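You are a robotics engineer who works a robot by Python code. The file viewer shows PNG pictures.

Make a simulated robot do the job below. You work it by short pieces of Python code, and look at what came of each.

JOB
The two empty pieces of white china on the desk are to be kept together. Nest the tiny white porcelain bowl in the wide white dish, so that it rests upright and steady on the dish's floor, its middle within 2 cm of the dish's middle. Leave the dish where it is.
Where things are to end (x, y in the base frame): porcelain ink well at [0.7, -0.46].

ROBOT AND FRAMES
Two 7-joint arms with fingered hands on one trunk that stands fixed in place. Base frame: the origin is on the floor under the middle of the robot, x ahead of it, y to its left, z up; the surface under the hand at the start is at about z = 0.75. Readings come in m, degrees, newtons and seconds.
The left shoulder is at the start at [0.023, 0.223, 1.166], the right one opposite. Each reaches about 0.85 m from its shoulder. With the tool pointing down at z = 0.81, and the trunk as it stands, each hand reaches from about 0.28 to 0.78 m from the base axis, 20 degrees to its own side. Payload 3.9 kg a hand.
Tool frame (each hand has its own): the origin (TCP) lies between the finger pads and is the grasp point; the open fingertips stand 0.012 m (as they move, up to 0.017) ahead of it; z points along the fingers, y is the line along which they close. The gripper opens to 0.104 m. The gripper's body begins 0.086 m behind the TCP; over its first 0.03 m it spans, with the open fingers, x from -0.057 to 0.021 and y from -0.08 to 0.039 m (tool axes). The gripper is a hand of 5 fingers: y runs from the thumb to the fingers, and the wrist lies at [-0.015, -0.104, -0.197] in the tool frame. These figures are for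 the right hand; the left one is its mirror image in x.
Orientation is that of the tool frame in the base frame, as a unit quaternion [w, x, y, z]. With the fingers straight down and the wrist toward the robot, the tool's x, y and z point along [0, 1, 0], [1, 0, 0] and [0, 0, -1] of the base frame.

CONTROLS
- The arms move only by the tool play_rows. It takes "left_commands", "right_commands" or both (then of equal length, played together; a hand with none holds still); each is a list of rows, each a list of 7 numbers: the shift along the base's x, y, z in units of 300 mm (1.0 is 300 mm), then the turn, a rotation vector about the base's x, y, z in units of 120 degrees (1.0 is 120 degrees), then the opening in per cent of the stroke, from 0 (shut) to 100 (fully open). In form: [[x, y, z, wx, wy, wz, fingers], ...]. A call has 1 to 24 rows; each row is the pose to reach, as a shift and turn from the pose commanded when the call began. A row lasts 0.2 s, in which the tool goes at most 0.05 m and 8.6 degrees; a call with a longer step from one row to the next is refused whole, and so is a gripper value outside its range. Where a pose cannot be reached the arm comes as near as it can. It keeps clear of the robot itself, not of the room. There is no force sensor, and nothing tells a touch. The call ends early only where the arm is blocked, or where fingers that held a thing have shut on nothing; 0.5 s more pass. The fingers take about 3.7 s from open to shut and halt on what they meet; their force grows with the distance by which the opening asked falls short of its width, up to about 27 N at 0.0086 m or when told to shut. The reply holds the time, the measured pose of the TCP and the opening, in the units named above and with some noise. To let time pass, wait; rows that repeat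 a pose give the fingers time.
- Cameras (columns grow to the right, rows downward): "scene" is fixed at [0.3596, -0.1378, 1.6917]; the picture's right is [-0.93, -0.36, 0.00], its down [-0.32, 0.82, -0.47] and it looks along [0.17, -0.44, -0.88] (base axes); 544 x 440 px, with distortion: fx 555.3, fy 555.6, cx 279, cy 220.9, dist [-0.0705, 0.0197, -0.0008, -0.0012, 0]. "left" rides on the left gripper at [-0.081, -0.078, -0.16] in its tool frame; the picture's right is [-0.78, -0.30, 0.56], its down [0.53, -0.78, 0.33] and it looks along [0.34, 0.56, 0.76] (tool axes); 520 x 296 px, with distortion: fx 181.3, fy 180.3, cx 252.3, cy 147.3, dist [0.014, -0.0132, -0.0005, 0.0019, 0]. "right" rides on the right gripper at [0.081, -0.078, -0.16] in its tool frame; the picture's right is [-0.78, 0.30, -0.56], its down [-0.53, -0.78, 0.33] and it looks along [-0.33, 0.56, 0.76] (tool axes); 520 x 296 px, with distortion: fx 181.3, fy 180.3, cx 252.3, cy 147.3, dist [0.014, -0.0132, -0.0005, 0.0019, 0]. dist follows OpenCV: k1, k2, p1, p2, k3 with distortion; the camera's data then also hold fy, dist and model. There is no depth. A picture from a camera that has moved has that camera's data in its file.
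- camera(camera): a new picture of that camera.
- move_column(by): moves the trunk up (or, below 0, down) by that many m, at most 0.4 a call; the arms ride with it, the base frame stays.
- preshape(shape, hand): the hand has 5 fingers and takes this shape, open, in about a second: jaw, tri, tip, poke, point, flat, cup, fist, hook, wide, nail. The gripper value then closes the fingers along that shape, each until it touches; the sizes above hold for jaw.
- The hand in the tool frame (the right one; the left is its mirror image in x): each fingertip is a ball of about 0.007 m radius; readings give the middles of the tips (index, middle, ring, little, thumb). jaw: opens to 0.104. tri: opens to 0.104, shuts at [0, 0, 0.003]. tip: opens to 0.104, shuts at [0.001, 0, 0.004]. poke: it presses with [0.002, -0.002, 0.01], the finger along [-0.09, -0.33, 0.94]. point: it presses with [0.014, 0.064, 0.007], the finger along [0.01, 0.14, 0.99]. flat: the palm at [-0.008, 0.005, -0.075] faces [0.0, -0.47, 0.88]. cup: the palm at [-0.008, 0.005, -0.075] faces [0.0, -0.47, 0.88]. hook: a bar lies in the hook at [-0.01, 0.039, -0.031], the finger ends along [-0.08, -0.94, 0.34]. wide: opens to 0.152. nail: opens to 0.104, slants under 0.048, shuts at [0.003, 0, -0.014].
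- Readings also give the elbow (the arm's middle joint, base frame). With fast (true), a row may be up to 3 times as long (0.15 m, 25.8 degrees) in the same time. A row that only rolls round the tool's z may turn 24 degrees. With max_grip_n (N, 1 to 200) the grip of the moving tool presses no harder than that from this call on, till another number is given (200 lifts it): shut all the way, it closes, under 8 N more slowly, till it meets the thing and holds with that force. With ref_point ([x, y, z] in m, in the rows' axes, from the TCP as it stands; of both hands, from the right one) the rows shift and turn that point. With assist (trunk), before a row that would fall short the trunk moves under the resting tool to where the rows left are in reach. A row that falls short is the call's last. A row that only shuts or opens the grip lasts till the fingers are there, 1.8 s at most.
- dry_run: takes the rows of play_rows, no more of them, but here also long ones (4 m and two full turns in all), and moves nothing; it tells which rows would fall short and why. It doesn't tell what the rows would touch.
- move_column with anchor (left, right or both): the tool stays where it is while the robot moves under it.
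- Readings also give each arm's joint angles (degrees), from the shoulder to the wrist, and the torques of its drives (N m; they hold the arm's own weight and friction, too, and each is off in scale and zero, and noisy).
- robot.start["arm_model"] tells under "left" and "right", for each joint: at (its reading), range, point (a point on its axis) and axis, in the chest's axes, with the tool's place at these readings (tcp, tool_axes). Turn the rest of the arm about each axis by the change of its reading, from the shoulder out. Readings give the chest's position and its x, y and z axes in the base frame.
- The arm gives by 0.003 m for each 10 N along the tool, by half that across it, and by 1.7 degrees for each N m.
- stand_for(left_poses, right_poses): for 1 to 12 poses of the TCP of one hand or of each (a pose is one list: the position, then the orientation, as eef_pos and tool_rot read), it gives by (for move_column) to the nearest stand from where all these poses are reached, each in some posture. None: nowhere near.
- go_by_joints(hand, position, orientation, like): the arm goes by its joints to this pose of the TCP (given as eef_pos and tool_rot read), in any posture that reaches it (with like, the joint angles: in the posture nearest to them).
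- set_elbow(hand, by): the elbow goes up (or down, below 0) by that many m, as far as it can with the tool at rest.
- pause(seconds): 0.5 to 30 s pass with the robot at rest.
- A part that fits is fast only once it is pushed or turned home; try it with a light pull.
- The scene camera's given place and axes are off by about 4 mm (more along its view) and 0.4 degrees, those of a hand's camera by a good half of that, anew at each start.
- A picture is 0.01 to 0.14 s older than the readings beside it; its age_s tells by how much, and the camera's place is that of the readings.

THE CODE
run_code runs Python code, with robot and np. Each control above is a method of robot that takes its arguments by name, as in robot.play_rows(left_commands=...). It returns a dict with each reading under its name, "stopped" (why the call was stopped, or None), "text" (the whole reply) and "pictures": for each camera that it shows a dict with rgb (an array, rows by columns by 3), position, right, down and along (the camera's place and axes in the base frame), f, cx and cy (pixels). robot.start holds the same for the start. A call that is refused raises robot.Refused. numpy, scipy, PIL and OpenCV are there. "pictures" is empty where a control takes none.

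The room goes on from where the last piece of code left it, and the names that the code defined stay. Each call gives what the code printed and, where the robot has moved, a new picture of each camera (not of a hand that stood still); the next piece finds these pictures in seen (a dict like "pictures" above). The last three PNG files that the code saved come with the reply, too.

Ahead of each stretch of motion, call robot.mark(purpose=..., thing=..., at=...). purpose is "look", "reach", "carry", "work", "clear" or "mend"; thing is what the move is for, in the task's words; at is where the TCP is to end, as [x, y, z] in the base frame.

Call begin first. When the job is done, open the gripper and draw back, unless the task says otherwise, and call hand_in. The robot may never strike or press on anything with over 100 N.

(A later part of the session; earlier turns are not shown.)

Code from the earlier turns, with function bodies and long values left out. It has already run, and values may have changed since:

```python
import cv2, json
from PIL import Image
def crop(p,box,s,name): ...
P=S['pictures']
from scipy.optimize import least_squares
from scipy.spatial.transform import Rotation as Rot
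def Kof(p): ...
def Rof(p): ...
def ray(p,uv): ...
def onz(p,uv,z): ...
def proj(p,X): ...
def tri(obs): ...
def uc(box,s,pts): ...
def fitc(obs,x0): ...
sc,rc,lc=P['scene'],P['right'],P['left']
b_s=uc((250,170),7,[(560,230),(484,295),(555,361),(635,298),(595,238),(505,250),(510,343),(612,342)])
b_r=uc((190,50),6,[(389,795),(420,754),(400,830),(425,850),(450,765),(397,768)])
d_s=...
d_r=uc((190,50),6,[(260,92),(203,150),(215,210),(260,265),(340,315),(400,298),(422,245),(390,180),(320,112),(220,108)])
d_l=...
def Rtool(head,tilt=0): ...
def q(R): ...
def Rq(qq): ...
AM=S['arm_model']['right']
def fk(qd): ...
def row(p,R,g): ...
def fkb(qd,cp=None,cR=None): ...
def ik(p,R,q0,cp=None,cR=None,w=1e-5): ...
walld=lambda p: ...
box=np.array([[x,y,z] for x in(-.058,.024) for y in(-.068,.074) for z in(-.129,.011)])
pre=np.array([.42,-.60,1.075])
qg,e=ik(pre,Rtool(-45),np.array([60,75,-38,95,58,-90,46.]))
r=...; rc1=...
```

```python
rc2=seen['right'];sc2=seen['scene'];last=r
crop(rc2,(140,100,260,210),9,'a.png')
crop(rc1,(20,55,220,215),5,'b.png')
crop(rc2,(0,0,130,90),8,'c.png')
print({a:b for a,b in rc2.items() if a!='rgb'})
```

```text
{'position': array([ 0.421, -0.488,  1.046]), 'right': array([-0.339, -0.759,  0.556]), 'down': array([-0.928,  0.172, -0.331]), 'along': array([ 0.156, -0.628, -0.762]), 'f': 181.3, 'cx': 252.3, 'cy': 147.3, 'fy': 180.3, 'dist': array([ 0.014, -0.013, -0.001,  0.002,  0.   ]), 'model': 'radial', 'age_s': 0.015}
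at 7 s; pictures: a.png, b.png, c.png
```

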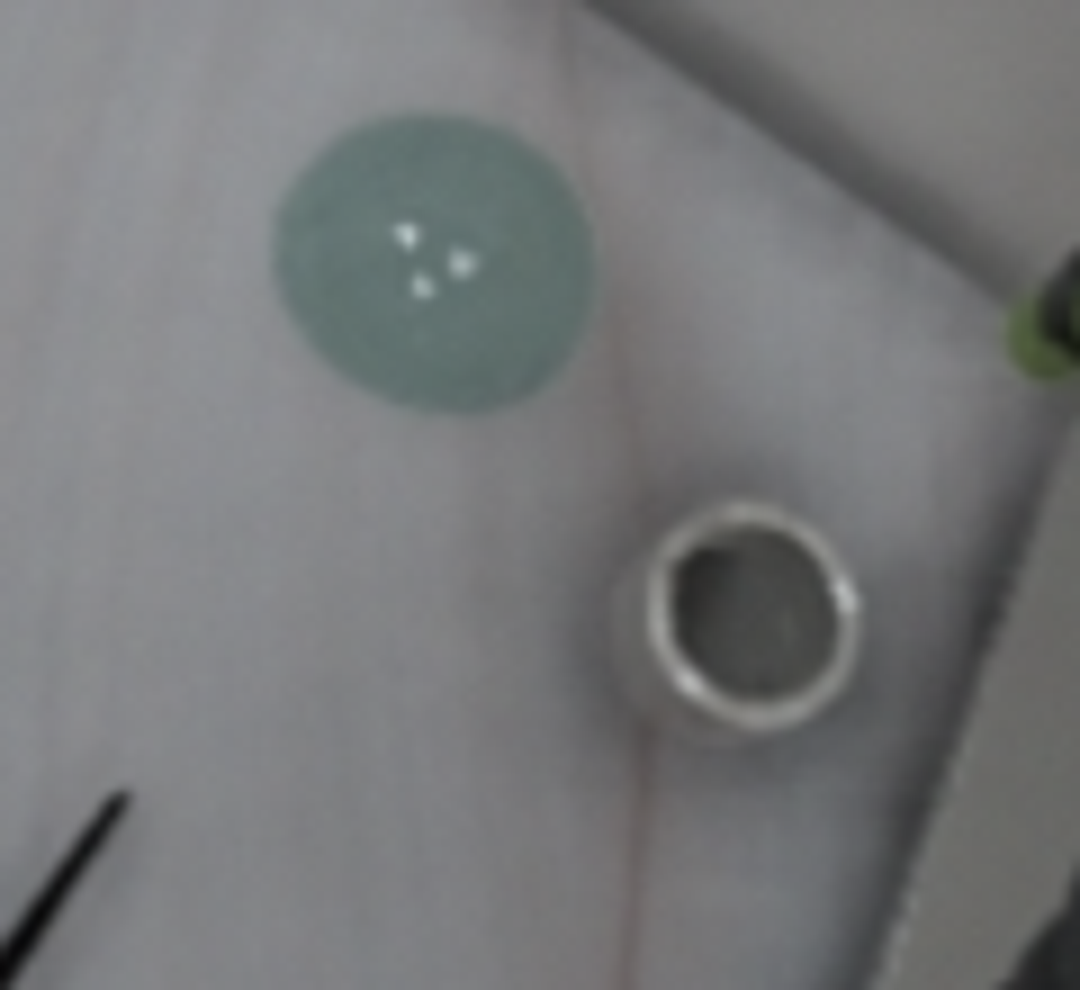

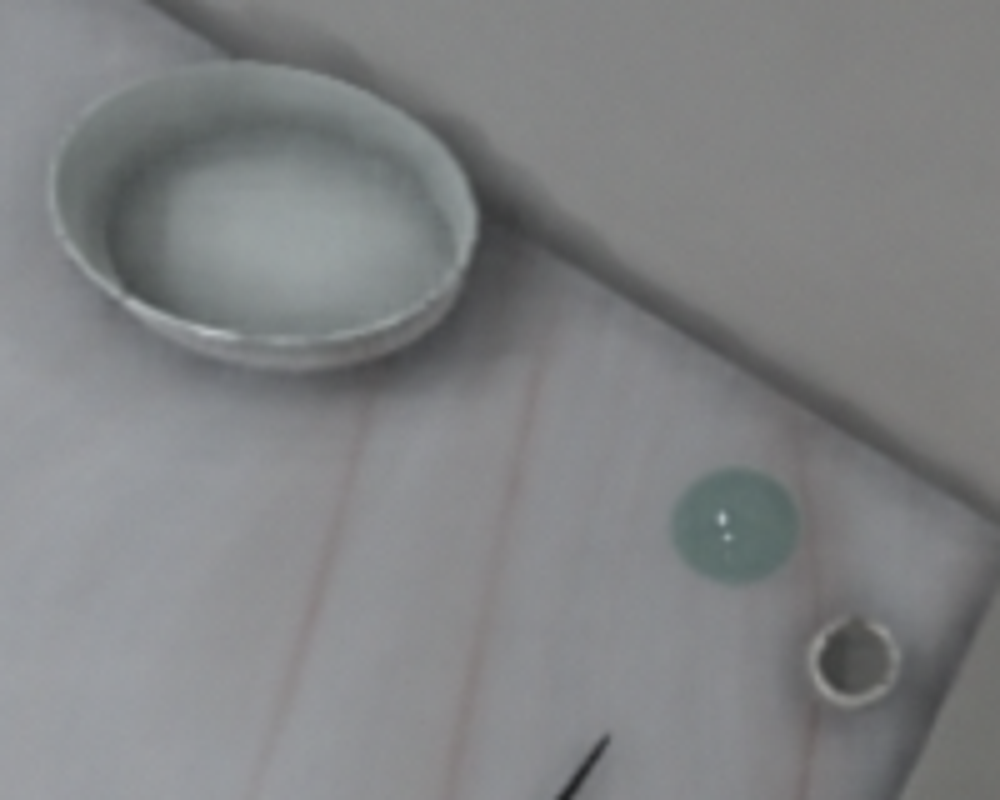

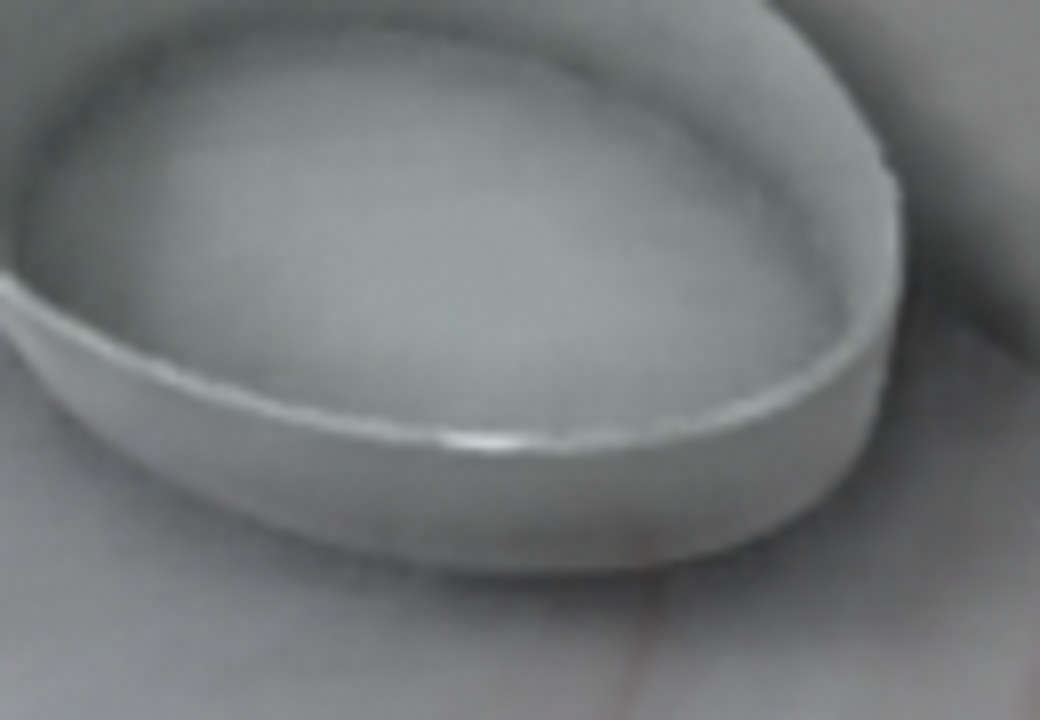

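```python
b_r2=uc((140,100),9,[(745,514),(660,600),(690,683),(760,719),(820,690),(848,605),(810,541),(685,541)])
b_r1=uc((20,55),5,[(853,621),(813,660),(850,703),(895,660),(884,632),(823,690),(826,632),(882,691)])
d_r1=uc((20,55),5,[(240,63),(54,190),(130,303),(210,333),(300,342),(400,318),(460,262),(474,215),(440,143),(350,85),(150,76),(80,123),(72,248)])
d_r2=uc((0,0),8,[(5,285),(170,375),(320,420),(480,441),(650,438),(780,395),(870,320),(897,230),(875,150),(780,15)])
g_r2=uc((140,100),9,[(420,112),(272,245),(460,415),(596,270),(540,152),(320,145),(320,355),(560,370)])
g_r1=uc((20,55),5,[(735,466),(670,525),(737,585),(801,525)])
g_s=uc((250,170),7,[(222,213),(111,320),(222,422),(334,318)])
def adj(p,d):
    R=Rof(p);U,_,V=np.linalg.svd(R);R=U@V
    R2=Rot.from_rotvec(d[3:]).as_matrix()@R
    o=dict(p);o['position']=p['position']+d[:3]@R;o['right'],o['down'],o['along']=R2;return o
circ={'bowl':([.453,-.643,.773,.022],[('s',sc,b_s),('r',rc,b_r),('r',rc1,b_r1),('r',rc2,b_r2)]),
 'dish':([.705,-.465,.79,.066],[('s',sc,d_s),('r',rc,d_r),('l',lc,d_l),('r',rc1,d_r1),('r',rc2,d_r2)]),
 'green':([.539,-.611,.755,.03],[('s',sc,g_s),('r',rc1,g_r1),('r',rc2,g_r2)])}
pnts={'pen':([.455,-.535,.752],[('s',sc,uc((250,170),7,(412,665))),('r',rc,uc((190,50),6,(214,690))),('r',rc1,uc((20,55),5,(608,736))),('r',rc2,uc((140,100),9,(127,793)))]),
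 'stamp':([.393,-.277,.75],[('s',sc,(291,414)),('r',rc,(102,125)),('l',lc,(488,209))])}
def BA():
    x0=np.r_[np.zeros(18),np.concatenate([v[0] for v in circ.values()]),np.concatenate([v[0] for v in pnts.values()])]
    sig=np.r_[[.004,.004,.006],[.007]*3,([.0023]*3+[.004]*3)*2]
    def f(x):
        D={'s':x[:6],'r':x[6:12],'l':x[12:18]};res=list(x[:18]/sig);i=18
        for k,(c0,obs) in circ.items():
            c=x[i:i+4];i+=4
            for n,p,uv in obs:
                pp=adj(p,D[n]);X=onz(pp,uv,c[2]);a=np.arctan2(X[:,1]-c[1],X[:,0]-c[0])
                C=lambda a:np.c_[c[0]+c[3]*np.cos(a),c[1]+c[3]*np.sin(a),np.full(len(a),c[2])]
                u=proj(pp,C(a));t=proj(pp,C(a+.01))-u;t/=np.linalg.norm(t,axis=1)[:,None]
                e=uv-u;res+=list((e[:,0]*t[:,1]-e[:,1]*t[:,0])/0.5)
        for k,(c0,obs) in pnts.items():
            c=x[i:i+3];i+=3
            for n,p,uv in obs: res+=list((proj(adj(p,D[n]),c)[0]-uv)/0.6)
        return np.array(res)
    s=least_squares(f,x0,x_scale=.003);x=s.x;sd=np.sqrt(np.diag(np.linalg.inv(s.jac.T@s.jac)))
    print('rms',np.sqrt(np.mean(s.fun**2)),'max',abs(s.fun).max());print(x[:18].reshape(3,6));i=18;out={}
    for k in circ: print(k,x[i:i+4],sd[i:i+4]);out[k]=x[i:i+4];i+=4
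    for k in pnts: print(k,x[i:i+3],sd[i:i+3]);out[k]=x[i:i+3];i+=3
    return {'s':x[:6],'r':x[6:12],'l':x[12:18]},out
np.set_printoptions(precision=4)
D,O=BA()
def overlay(p,box,s,name,circles=(),points=()):
    im=np.array(Image.fromarray(p['rgb']).crop(box).resize(((box[2]-box[0])*s,(box[3]-box[1])*s),Image.BICUBIC))
    im=np.clip((im.astype(float)-30)*1.6,0,255).astype(np.uint8)
    a=np.linspace(0,2*np.pi,48,endpoint=False)
    for c,col in circles:
        for u in proj(p,np.c_[c[0]+c[3]*np.cos(a),c[1]+c[3]*np.sin(a),np.full(len(a),c[2])]):
            cv2.circle(im,tuple(int(v) for v in (u-box[:2]+.5)*s),2,col,-1)
    for X in points:
        u=proj(p,X)[0];cv2.circle(im,tuple(int(v) for v in (u-box[:2]+.5)*s),4,(255,0,255),-1)
    Image.fromarray(im).save(name)
b=O['bowl']
cs=[(b,(255,0,0)),([b[0],b[1],.75,b[3]],(0,0,255))]
overlay(adj(sc,D['s']),(305,190,355,240),18,'a.png',cs)
overlay(adj(rc2,D['r']),(195,145,250,195),18,'b.png',cs)
```

```text
rms 0.7028234118092751 max 2.2694161954034215
[[-0.0014  0.0007  0.009   0.0034 -0.0015  0.0014]
 [ 0.0012  0.0005 -0.0038 -0.0033 -0.0046 -0.0039]
 [ 0.003   0.0001  0.0006  0.0045 -0.0014  0.    ]]
bowl [ 0.4521 -0.6383  0.7773  0.02  ] [0.001  0.0011 0.0029 0.0002]
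dish [ 0.7021 -0.4647  0.7929  0.0645] [0.0018 0.0014 0.0022 0.0003]
green [ 0.5356 -0.6064  0.7653  0.0307] [0.0015 0.0016 0.0035 0.0004]
pen [ 0.4551 -0.5338  0.7545] [0.0013 0.0012 0.004 ]
stamp [ 0.3924 -0.2764  0.7512] [0.0013 0.0014 0.0033]
at 7 s; pictures: a.png, b.png
```

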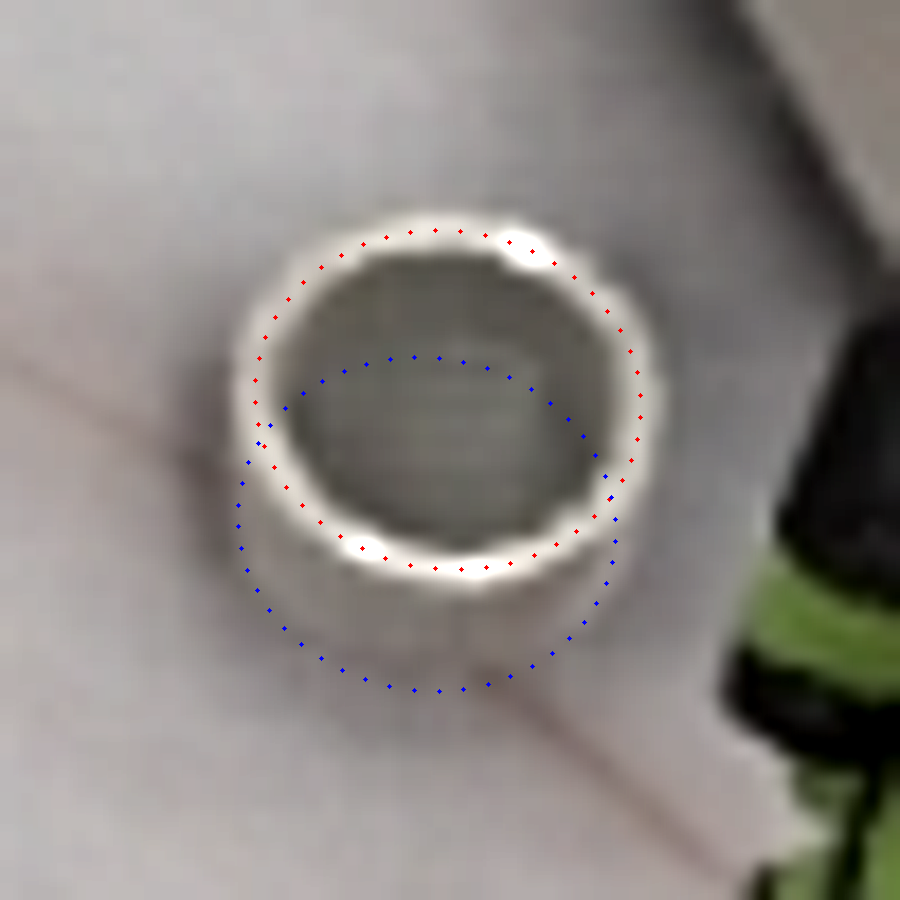

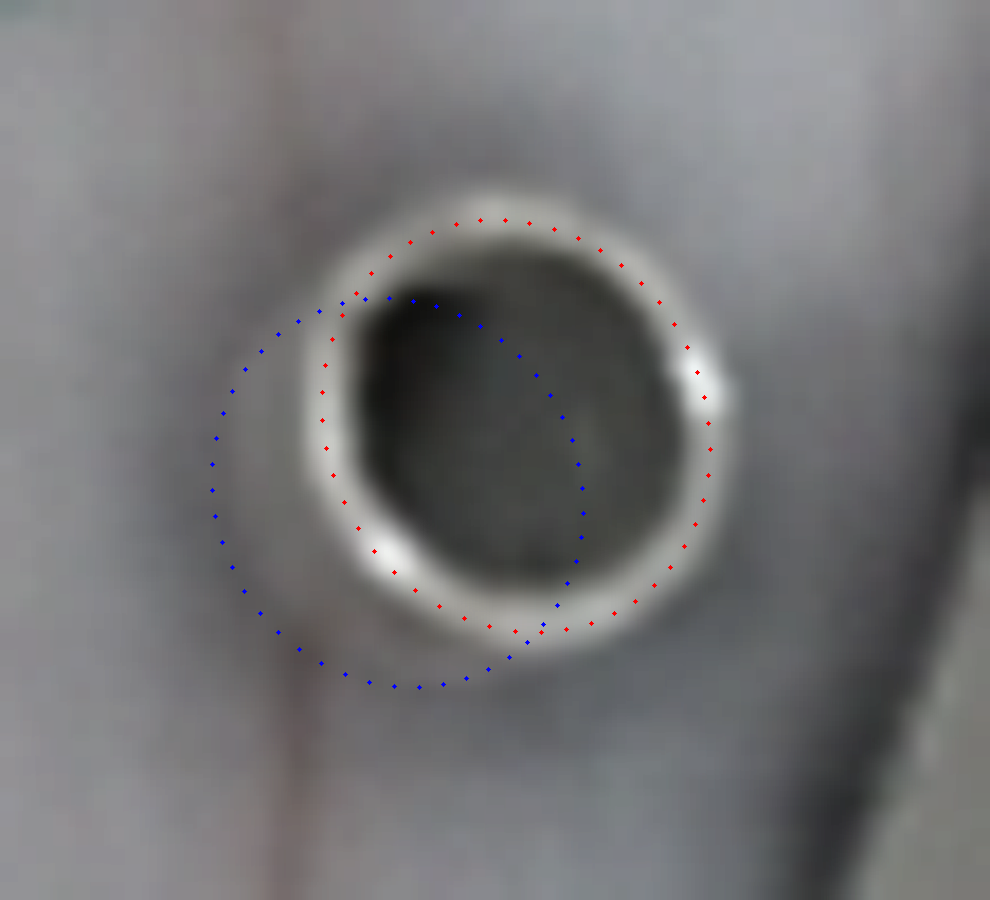

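```python
cmd_p=np.array(last['right_eef_pos']);cmd_R=Rtool(-45)
r=robot.dry_run(right_commands=[row([.452,-.638,.81],Rtool(-45),65),row([.452,-.638,.77],Rtool(-45),65),row([.452,-.638,.84],Rtool(-45),65),row([.702,-.463,.84],Rtool(-40),65),row([.702,-.463,.772],Rtool(-40),65)]);print(r['text'])
def ease(n): 
    t=np.arange(1,n+1)/n; return t*t*(3-2*t)
def show(r): print(r['stopped'],{k:r[k] for k in('clock','right_eef_pos','right_tool_rot','right_grip_width','right_fingertips','right_joint angles','right_joint torques','right_elbow')})
if 'every row' in r['text']:
    tgt=np.array([.4523,-.638,.808])
    robot.mark(purpose="reach",thing="tiny white porcelain bowl",at=[.4523,-.638,.772])
    rows=[]
    for s in ease(6):
        p=cmd_p+(tgt-cmd_p)*np.array([min(1,s*1.2),min(1,s*1.2),s]);rows.append(row(p,cmd_R,100-34*s))
    last=robot.play_rows(right_commands=rows);show(last);cmd_p=tgt
    rc3=robot.camera(camera='right')['pictures']['right']
    tips=Rq(last['right_tool_rot']).apply(last['right_fingertips'])+last['right_eef_pos']
    overlay(adj(rc3,D['r']),(180,120,310,250),8,'a.png',cs,tips[[0,1,4]])
```

```text
every row is in reach
right fingertips at the last pose, as now bent (base frame): [[0.753, -0.493, 0.767], [0.743, -0.507, 0.766], [0.682, -0.477, 0.825], [0.673, -0.484, 0.832], [0.657, -0.424, 0.768]]
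None {'clock': 8.9, 'right_eef_pos': [0.4534, -0.6369, 0.8071], 'right_tool_rot': [-0.001, 0.924, 0.383, -0.001], 'right_grip_width': 0.0674, 'right_fingertips': [[0.0086, 0.0391, 0.0038], [-0.0092, 0.0407, 0.0043], [-0.0255, -0.0072, -0.0565], [-0.0362, -0.0074, -0.0611], [0.0001, -0.0394, 0.0026]], 'right_joint angles': [54.7, 105.4, -39.6, 98.0, 73.8, -60.7, 51.3], 'right_joint torques': [5.26, 13.8, 6.1, -0.66, -0.55, 0.43, 0.12], 'right_elbow': [0.0665, -0.5413, 1.0225]}
at 9 s; pictures: scene, right, a.png
```

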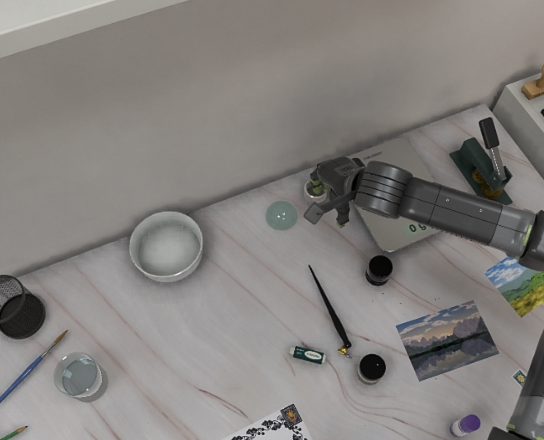

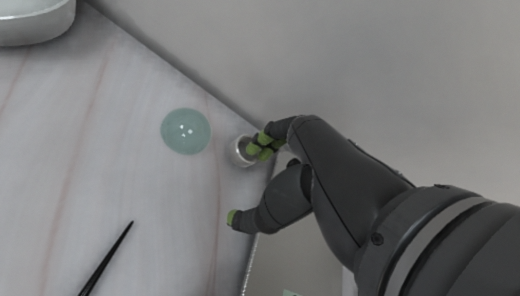

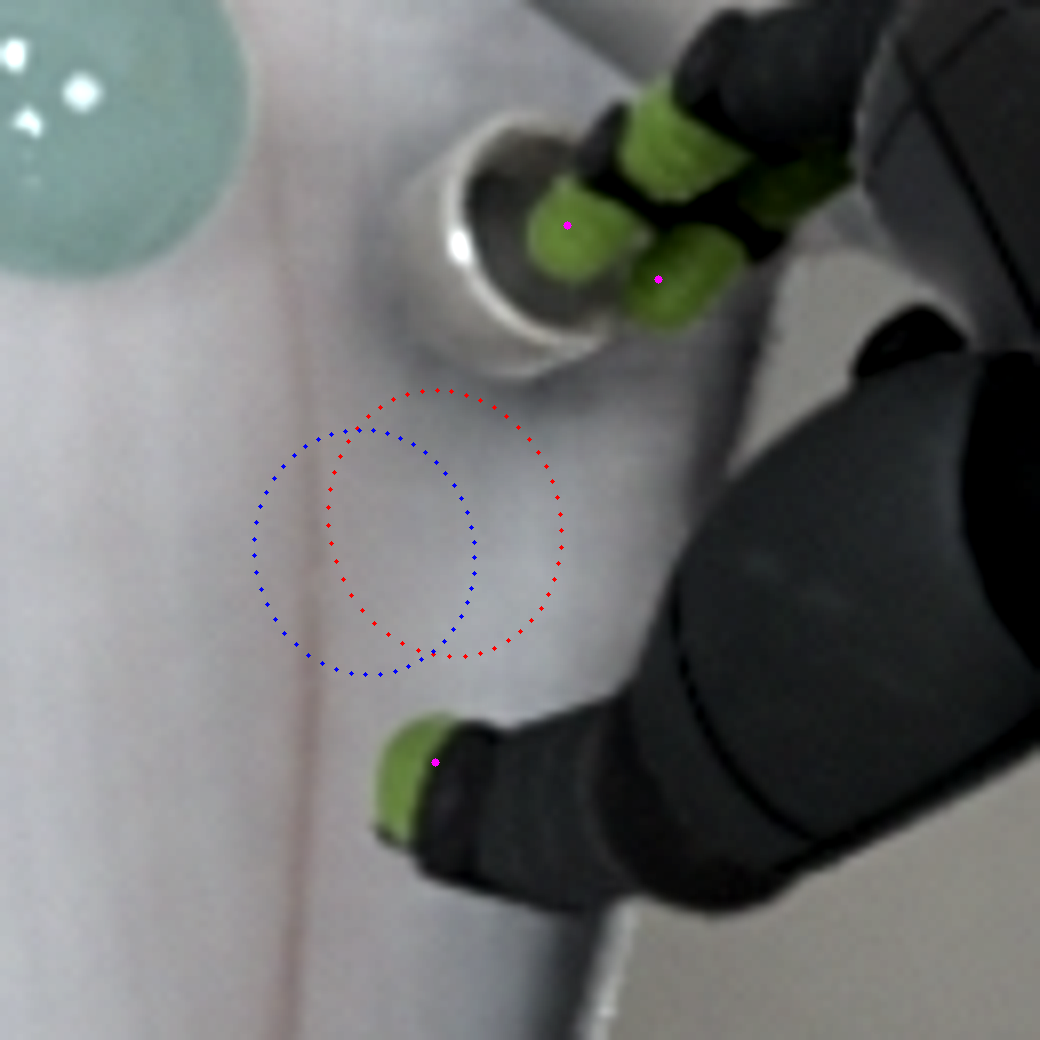

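```python
rc4=robot.camera(camera='right')['pictures']['right']
sc4=robot.camera(camera='scene')['pictures']['scene']
overlay(rc4,(210,115,300,195),12,'a.png')
overlay(sc4,(285,155,365,235),12,'b.png')
d=np.abs(sc4['rgb'].astype(int)-sc['rgb'].astype(int)).max(2)
Image.fromarray(np.clip(d*4,0,255).astype(np.uint8)).resize((1088,880)).save('c.png')
print(np.abs(rc4['rgb'][125:175,220:260].astype(int)-rc3['rgb'][125:175,220:260]).mean())
```

```text
3.608833333333333
at 9 s; pictures: a.png, b.png, c.png
```

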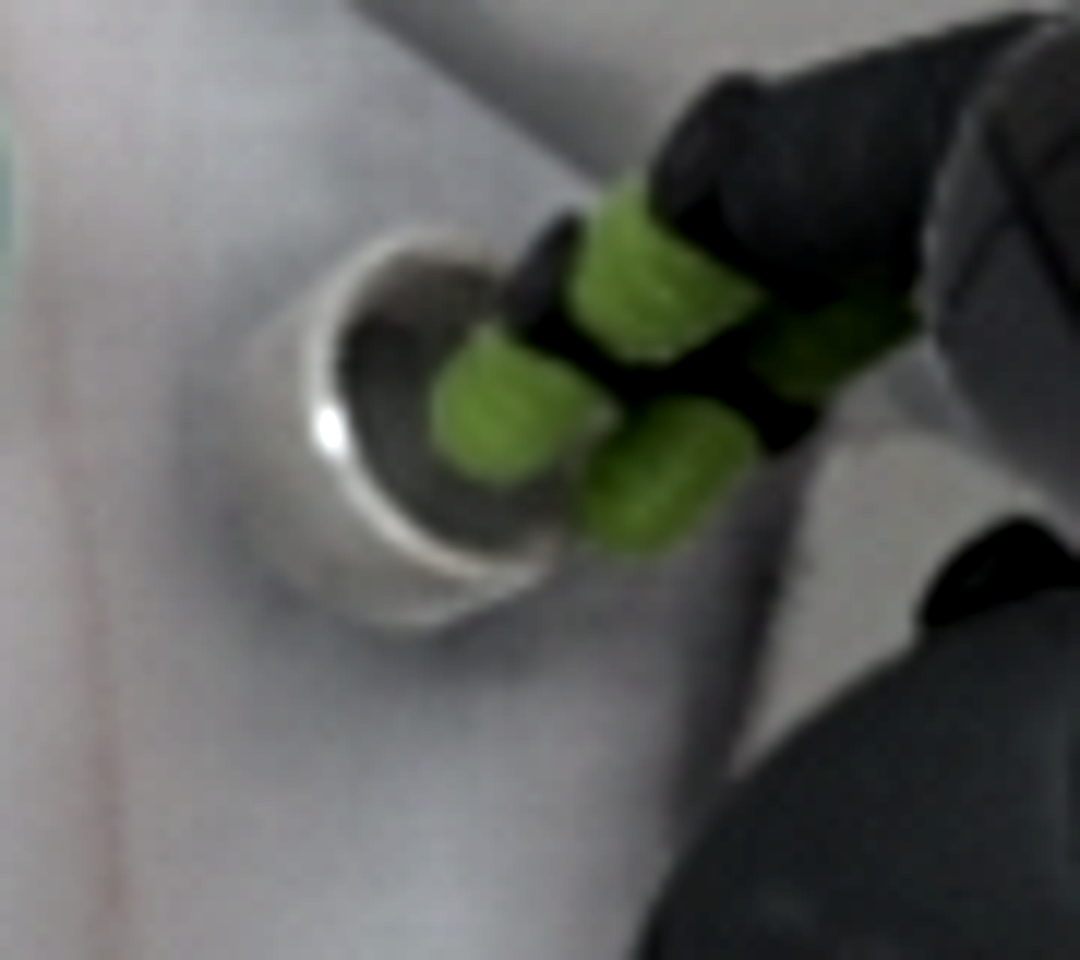

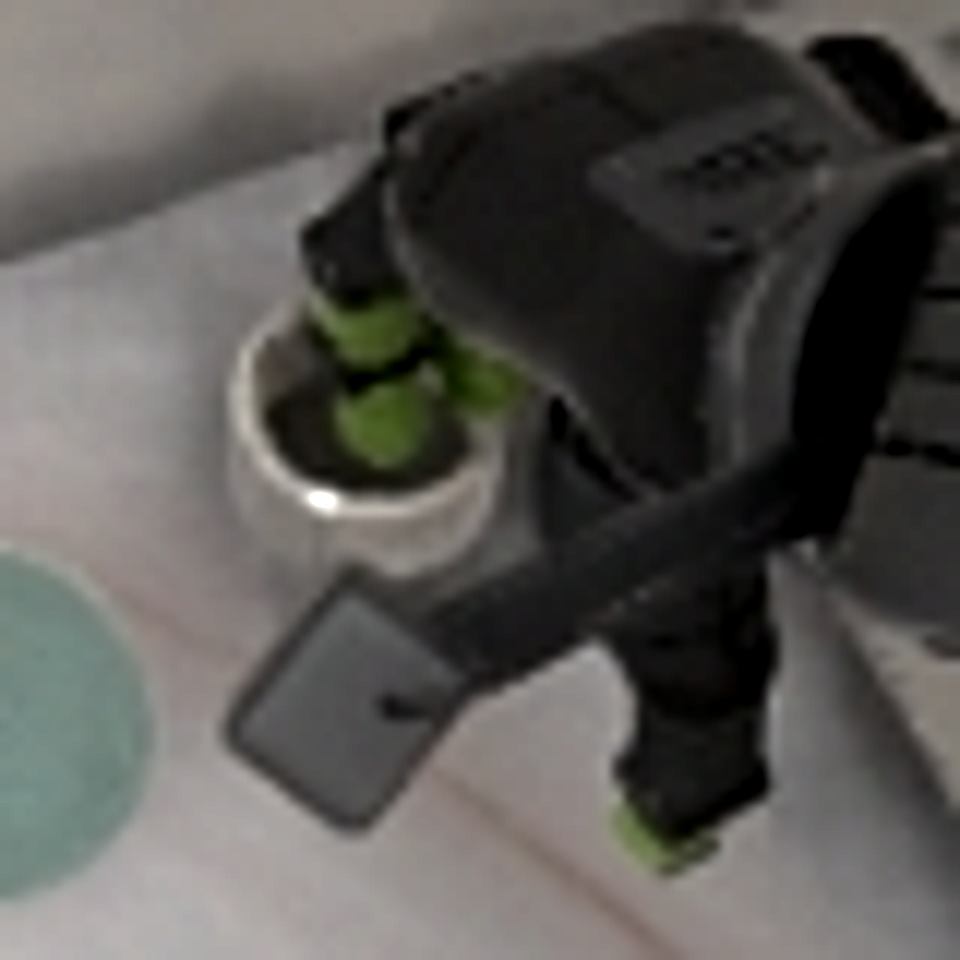

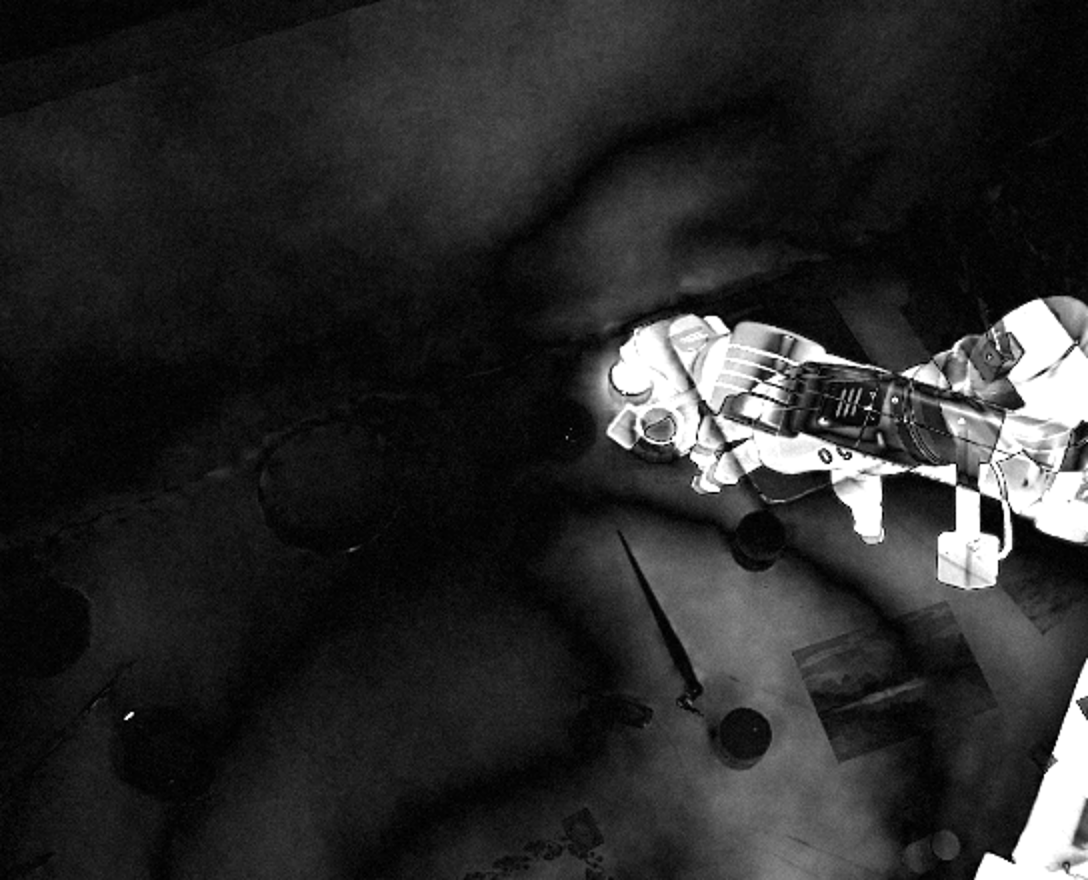

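```python
b2_r4=uc((210,115),12,[(440,240),(385,247),(335,305),(319,370),(330,430),(365,495),(420,548),(490,573),(540,560)])
b2_s4=uc((285,155),12,[(275,323),(243,365),(243,420),(275,470),(322,499),(380,506),(440,495),(482,462)])
overlay(rc4,(120,80,300,260),6,'a.png')
circ['bowl2']=([.49,-.677,.777,.02],[('s',sc4,b2_s4),('r',rc4,b2_r4)])
D,O=BA()
for p,n,uv in ((sc4,'s',b2_s4),(rc4,'r',b2_r4)):
    X=onz(adj(p,D[n]),uv,O['bowl'][2]);s=least_squares(lambda c:np.hypot(X[:,0]-c[0],X[:,1]-c[1])-.02,[.49,-.677]);print(n,s.x,abs(s.fun).max())
E=onz(adj(sc,D['s']),[(230,197),(250,189.5),(303,170)],0.75);print('edge',E[:,0]-E[:,1])
E=onz(adj(rc4,D['r']),uc((210,115),12,[(350,5),(590,185)]),0.75);print('edge',E[:,0]-E[:,1])
E=onz(adj(rc2,D['r']),uc((140,100),9,[(1070,440),(980,680),(880,980)]),0.765);print('scale edge',E,E[:,0]+E[:,1])
overlay(sc,(460,60,544,130),12,'b.png')
overlay(P['left'],(180,0,420,110),5,'c.png')
```

```text
rms 0.6739327836794275 max 2.2445327058931905
[[-0.0016  0.0008  0.0092  0.0033 -0.002   0.0013]
 [ 0.0012  0.0004 -0.0038 -0.0029 -0.0047 -0.0036]
 [ 0.0031  0.      0.0005  0.0044 -0.0016 -0.0001]]
bowl [ 0.4519 -0.6383  0.7776  0.02  ] [0.001  0.0011 0.0028 0.0002]
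dish [ 0.7018 -0.4648  0.7931  0.0644] [0.0017 0.0014 0.0022 0.0002]
green [ 0.5353 -0.6063  0.7659  0.0307] [0.0014 0.0016 0.0034 0.0003]
bowl2 [ 0.4946 -0.6845  0.7677  0.0211] [0.0013 0.004  0.0055 0.0005]
pen [ 0.4549 -0.5338  0.7547] [0.0013 0.0012 0.004 ]
stamp [ 0.3923 -0.2765  0.7513] [0.0013 0.0014 0.0033]
s [ 0.4936 -0.6775] 0.0010285606675458636
r [ 0.4924 -0.6765] 0.0004261807331084576
edge [1.2596 1.2596 1.2585]
edge [1.2583 1.2576]
scale edge [[ 0.4732 -0.739   0.765 ]
 [ 0.4271 -0.691   0.765 ]
 [ 0.3799 -0.6454  0.765 ]] [-0.2658 -0.2639 -0.2655]
at 9 s; pictures: a.png, b.png, c.png
```

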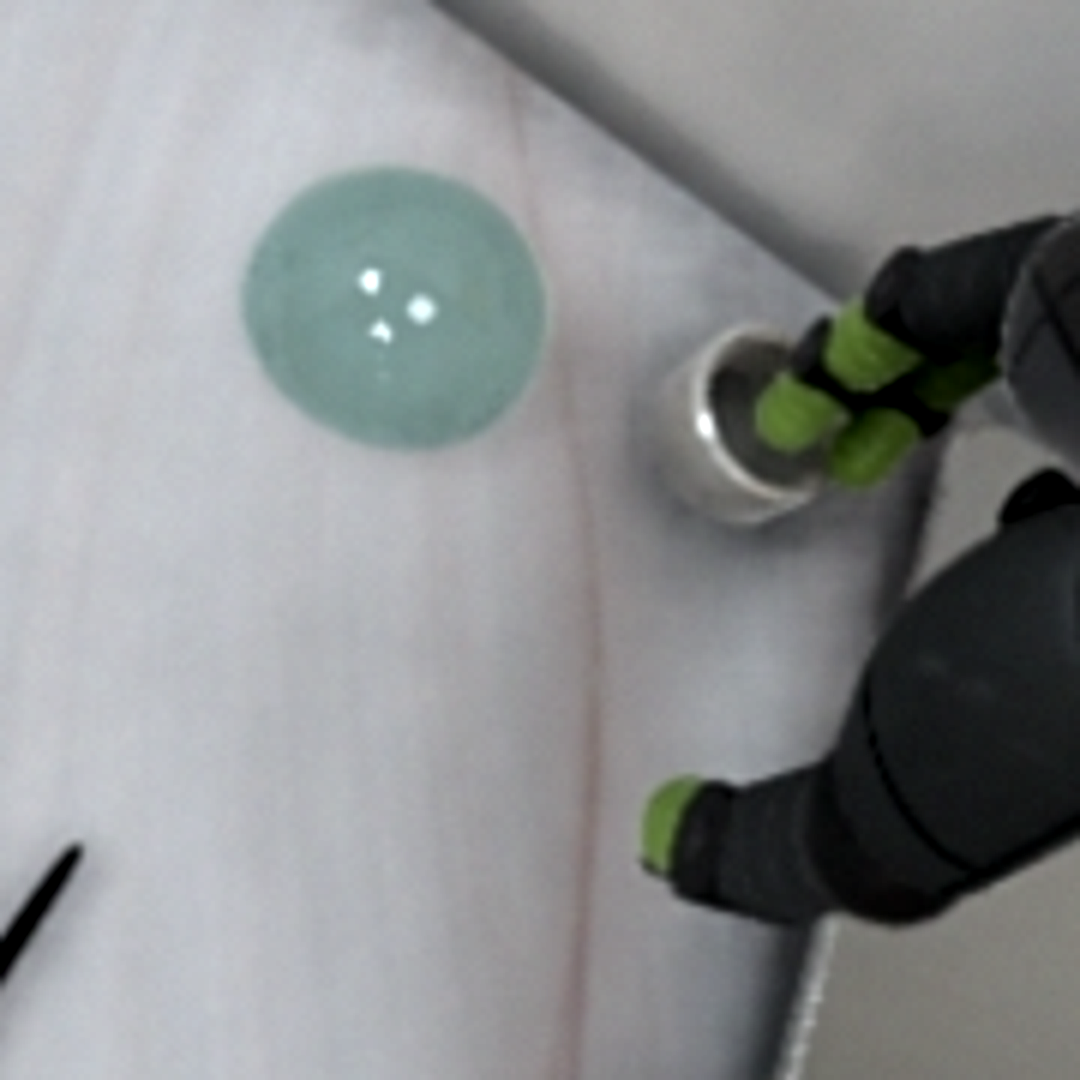

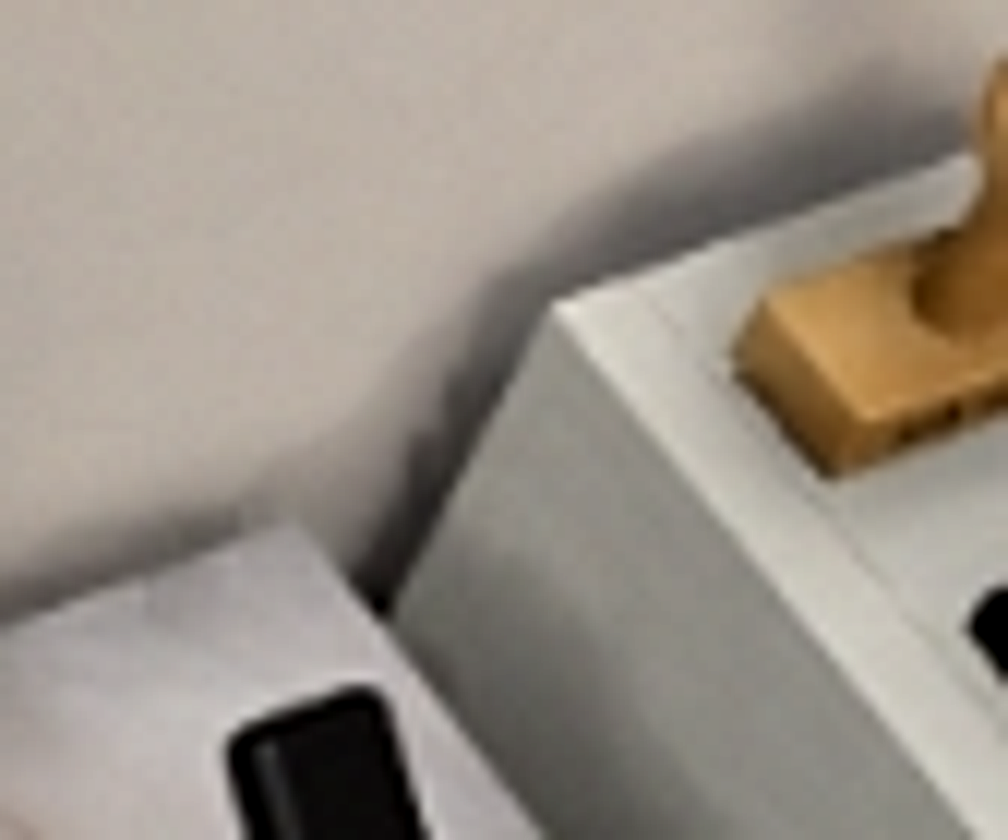

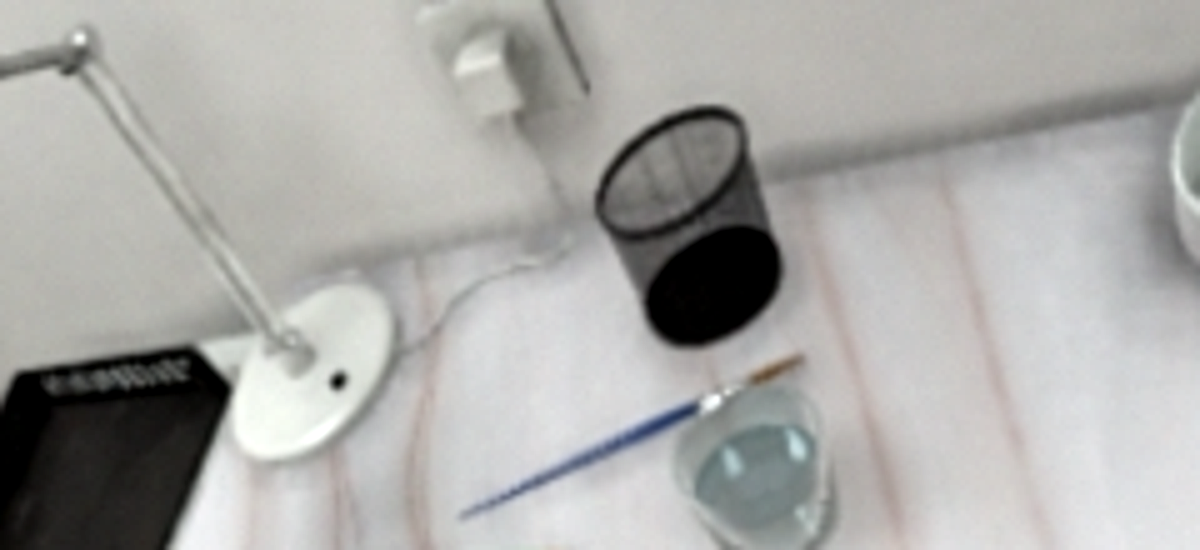

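```python
Rn=Rq(last['right_tool_rot']);pn=np.array(last['right_eef_pos'])
A=adj(rc4,D['r']);B=adj(sc4,D['s'])
for n,a,b_ in (('tip',(505,405),(385,420)),('pip',(735,160),(360,245)),('midpad',(660,275),(372,322))):
    X,e=tri([(A,uc((210,115),12,a)),(B,uc((285,155),12,b_))]);print(n,Rn.inv().apply(X-pn),e)
# outline points of the index finger put on its plane x=0.011
for a in ((510,290),(560,215),(660,150),(725,78),(1000,25)):
    d=Rn.inv().apply(ray(A,uc((210,115),12,a))[0]);o=Rn.inv().apply(A['position']-pn);print(a,o+d*(0.011-o[0])/d[0])
for h,h2 in ((-80,-80),(-80,-65),(-90,-70)):
    r=robot.dry_run(right_commands=[row([.493,-.677,.805],Rtool(h),65),row([.493,-.677,.766],Rtool(h),65),row([.49,-.67,.84],Rtool(h),65),row([.699,-.461,.84],Rtool(h2),65),row([.699,-.461,.77],Rtool(h2),65)]);print(h,h2,r['text'])
cp=np.array(last['chest position']);cR=np.array(last['chest axes']).T
qq=np.array(last['right_joint angles'])
for p,h in (([.493,-.677,.766],-80),([.699,-.461,.83],-75),([.699,-.461,.77],-75)):
    qq,e=ik(np.array(p),Rtool(h),qq,cp,cR);print(qq,e,fkb(qq,cp,cR)[2][3])
```

```text
tip [0.0068 0.0396 0.004 ] [array([-0. , -0.1]), array([0.1, 0. ])]
pip [ 0.0091  0.0505 -0.0316] [array([0.4, 0.6]), array([-0.4,  0. ])]
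midpad [ 0.0098  0.041  -0.0242] [array([-0.2, -0.3]), array([0.2, 0. ])]
(510, 290) [0.011  0.0516 0.0035]
(560, 215) [ 0.011   0.0594 -0.0016]
(660, 150) [ 0.011   0.0586 -0.0187]
(725, 78) [ 0.011   0.0635 -0.0268]
(1000, 25) [ 0.011   0.0432 -0.0672]
-80 -80 every row is in reach
right fingertips at the last pose, as now bent (base frame): [[0.716, -0.497, 0.764], [0.699, -0.502, 0.764], [0.674, -0.458, 0.824], [0.663, -0.458, 0.83], [0.693, -0.421, 0.765]]
-80 -65 every row is in reach
right fingertips at the last pose, as now bent (base frame): [[0.725, -0.492, 0.764], [0.709, -0.501, 0.764], [0.675, -0.464, 0.824], [0.664, -0.468, 0.83], [0.683, -0.424, 0.765]]
-90 -70 every row is in reach
right fingertips at the last pose, as now bent (base frame): [[0.722, -0.494, 0.764], [0.706, -0.502, 0.764], [0.674, -0.462, 0.824], [0.664, -0.465, 0.83], [0.687, -0.423, 0.765]]
[ -8.9726 119.0873  -3.5849  81.0848  82.1998 -57.7289  90.4282] 4.476371442946122e-06 [ 0.19   -0.5097  1.0832]
[-44.876  146.9856  42.6057  53.8002  89.5003 -78.022   90.3341] 7.825153679998174e-06 [ 0.3581 -0.3899  1.0664]
[-49.8667 146.3786  41.4411  55.928   87.8218 -73.0725  95.4293] 3.512012822252078e-07 [ 0.3654 -0.3931  1.0426]
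at 9 s; pictures: scene
```

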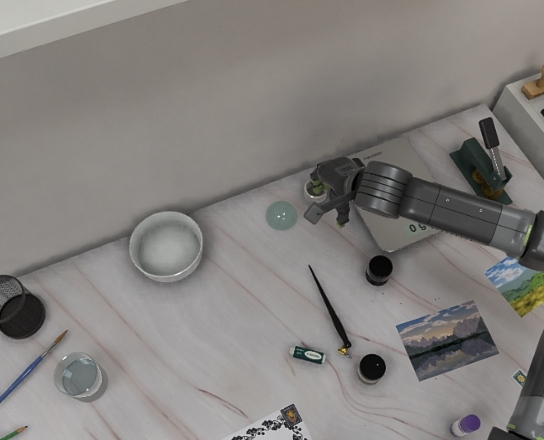

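```python
tgt=np.array([.4925,-.6768,.800])
robot.mark(purpose="reach",thing="tiny white porcelain bowl",at=[.4925,-.6768,.769])
rows=[]
for s,s2 in zip(ease(8),np.r_[ease(7),1]):
    p=cmd_p+(tgt-cmd_p)*s;rows.append(row(p,Rtool(-45-39*s2),66))
last=robot.play_rows(right_commands=rows);show(last);cmd_p=tgt;cmd_R=Rtool(-84)
rc5=robot.camera(camera='right')['pictures']['right']
sc5=robot.camera(camera='scene')['pictures']['scene']
tips=Rq(last['right_tool_rot']).apply(last['right_fingertips'])+last['right_eef_pos']
b=[.4925,-.6768,.7776,.02];cs=[(b,(255,0,0)),([b[0],b[1],.751,.018],(0,0,255))]
overlay(adj(rc5,D['r']),(180,120,310,250),8,'a.png',cs,tips[[0,1,4]])
overlay(adj(sc5,D['s']),(270,130,370,230),10,'b.png',cs,tips[[0,1,4]])
```

```text
None {'clock': 11.0, 'right_eef_pos': [0.4935, -0.6745, 0.7985], 'right_tool_rot': [-0.003, 0.999, 0.052, 0.0], 'right_grip_width': 0.0697, 'right_fingertips': [[0.0092, 0.0411, 0.0033], [-0.0092, 0.0407, 0.0043], [-0.0248, -0.0068, -0.0549], [-0.0362, -0.0074, -0.0611], [-0.0002, -0.0421, 0.0027]], 'right_joint angles': [65.0, 74.1, -24.7, 79.9, 37.3, -100.8, 70.4], 'right_joint torques': [10.6, 11.33, 4.62, 2.33, -0.77, 0.37, 0.05], 'right_elbow': [0.182, -0.5341, 0.9001]}
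at 11 s; pictures: scene, right, a.png, b.png
```

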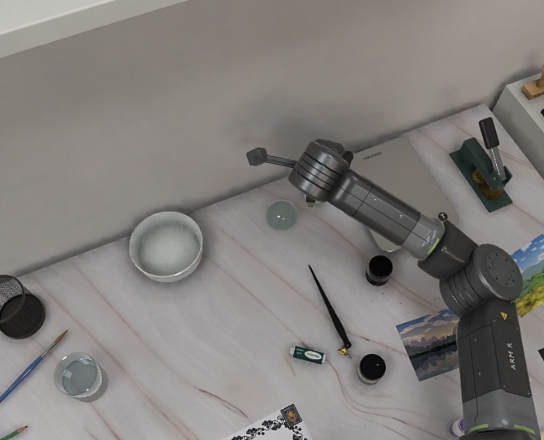

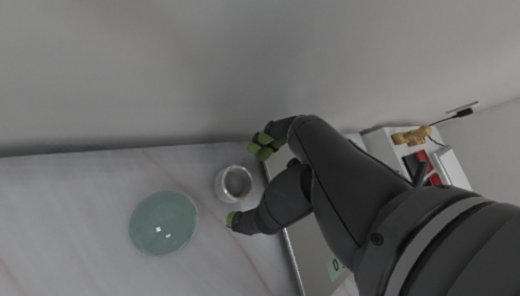

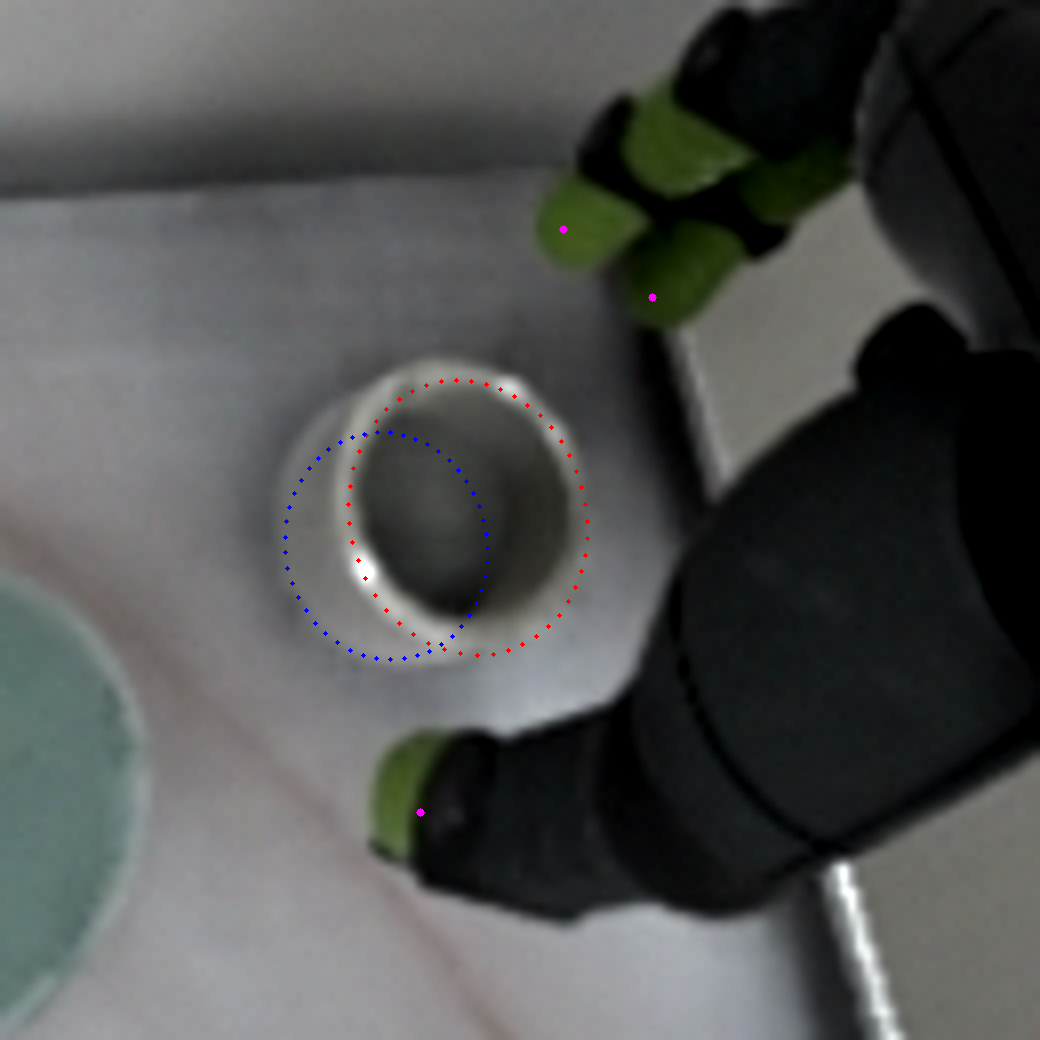

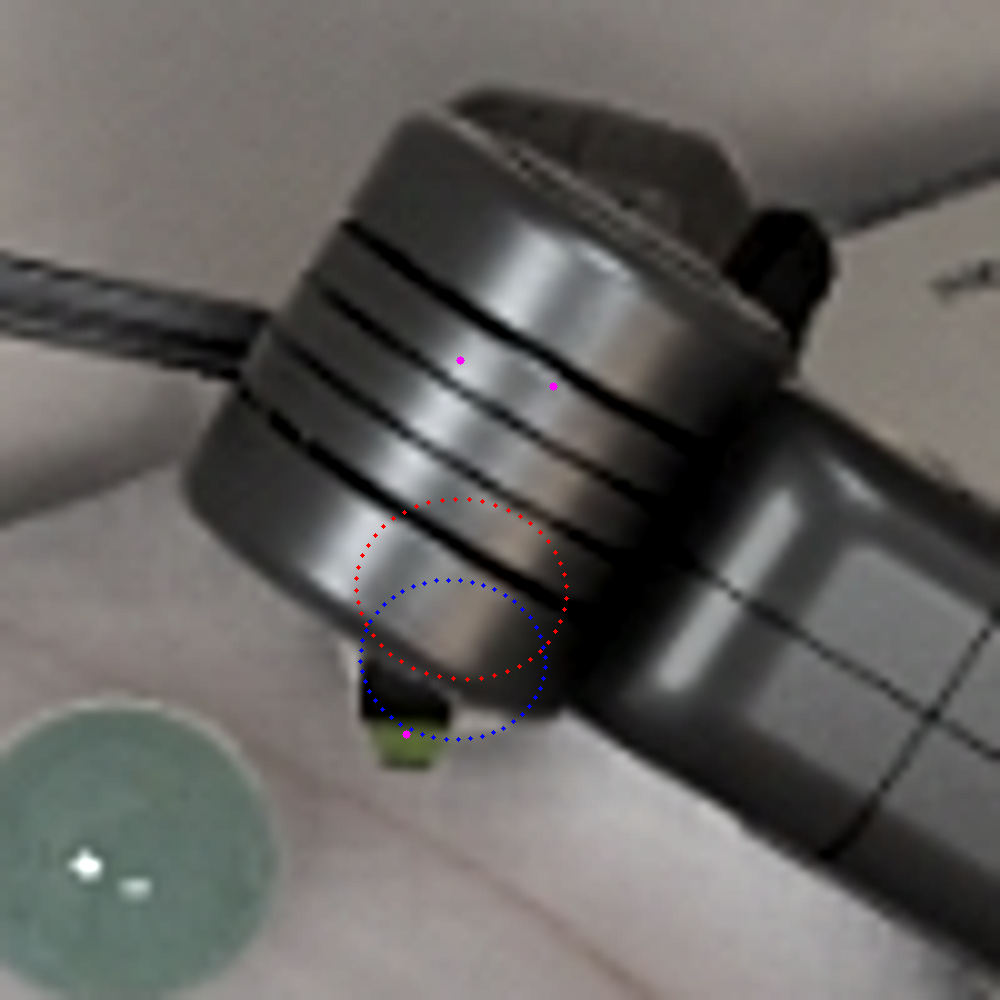

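```python
b2_r5=uc((180,120),8,[(450,372),(510,386),(560,440),(582,520),(560,605),(480,645),(405,618),(362,565),(344,490),(360,420),(395,385)])
X=onz(adj(rc5,D['r']),b2_r5,.7776);s=least_squares(lambda c:np.hypot(X[:,0]-c[0],X[:,1]-c[1])-c[2],[.49,-.677,.02]);print(s.x)
Rc=Rof(rc5);camoff=np.array([0.081,-0.078,-0.16])
print('tcp from cam',rc5['position']-cmd_R.apply(camoff))
cmd_p=np.array([.4934,-.6750,.7988])  # the commanded pose as the readings show it
tgt=np.array([s.x[0],s.x[1],.769]);assert np.linalg.norm(tgt[:2]-cmd_p[:2])<.005
robot.mark(purpose="reach",thing="tiny white porcelain bowl",at=list(tgt))
rows=[row(cmd_p+(tgt-cmd_p)*t,cmd_R,66-6*t) for t in ease(4)]
rows+=[row(tgt,cmd_R,0)]
last=robot.play_rows(right_commands=rows,max_grip_n=9);show(last);cmd_p=tgt
rc6=robot.camera(camera='right')['pictures']['right']
tips=Rq(last['right_tool_rot']).apply(last['right_fingertips'])+last['right_eef_pos']
b=[tgt[0],tgt[1],.7776,.02];cs=[(b,(255,0,0)),([b[0],b[1],.751,.018],(0,0,255))]
overlay(adj(rc6,D['r']),(180,120,310,250),8,'a.png',cs,tips[[0,1,4]])
```

```text
[ 0.4938 -0.6777  0.0201]
tcp from cam [ 0.4934 -0.6772  0.798 ]
None {'clock': 14.0, 'right_eef_pos': [0.4943, -0.6789, 0.7685], 'right_tool_rot': [-0.002, 0.999, 0.053, 0.0], 'right_grip_width': 0.0359, 'right_fingertips': [[0.009, 0.023, 0.0047], [-0.0096, 0.023, 0.0036], [-0.0246, -0.0068, -0.0604], [-0.0347, -0.0073, -0.0669], [0.0007, -0.0278, 0.0034]], 'right_joint angles': [59.8, 74.5, -24.5, 79.8, 38.3, -96.6, 73.1], 'right_joint torques': [9.9, 13.02, 4.96, 2.6, -0.78, 0.25, 0.09], 'right_elbow': [0.1723, -0.5355, 0.894]}
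at 14 s; pictures: scene, right, a.png
```

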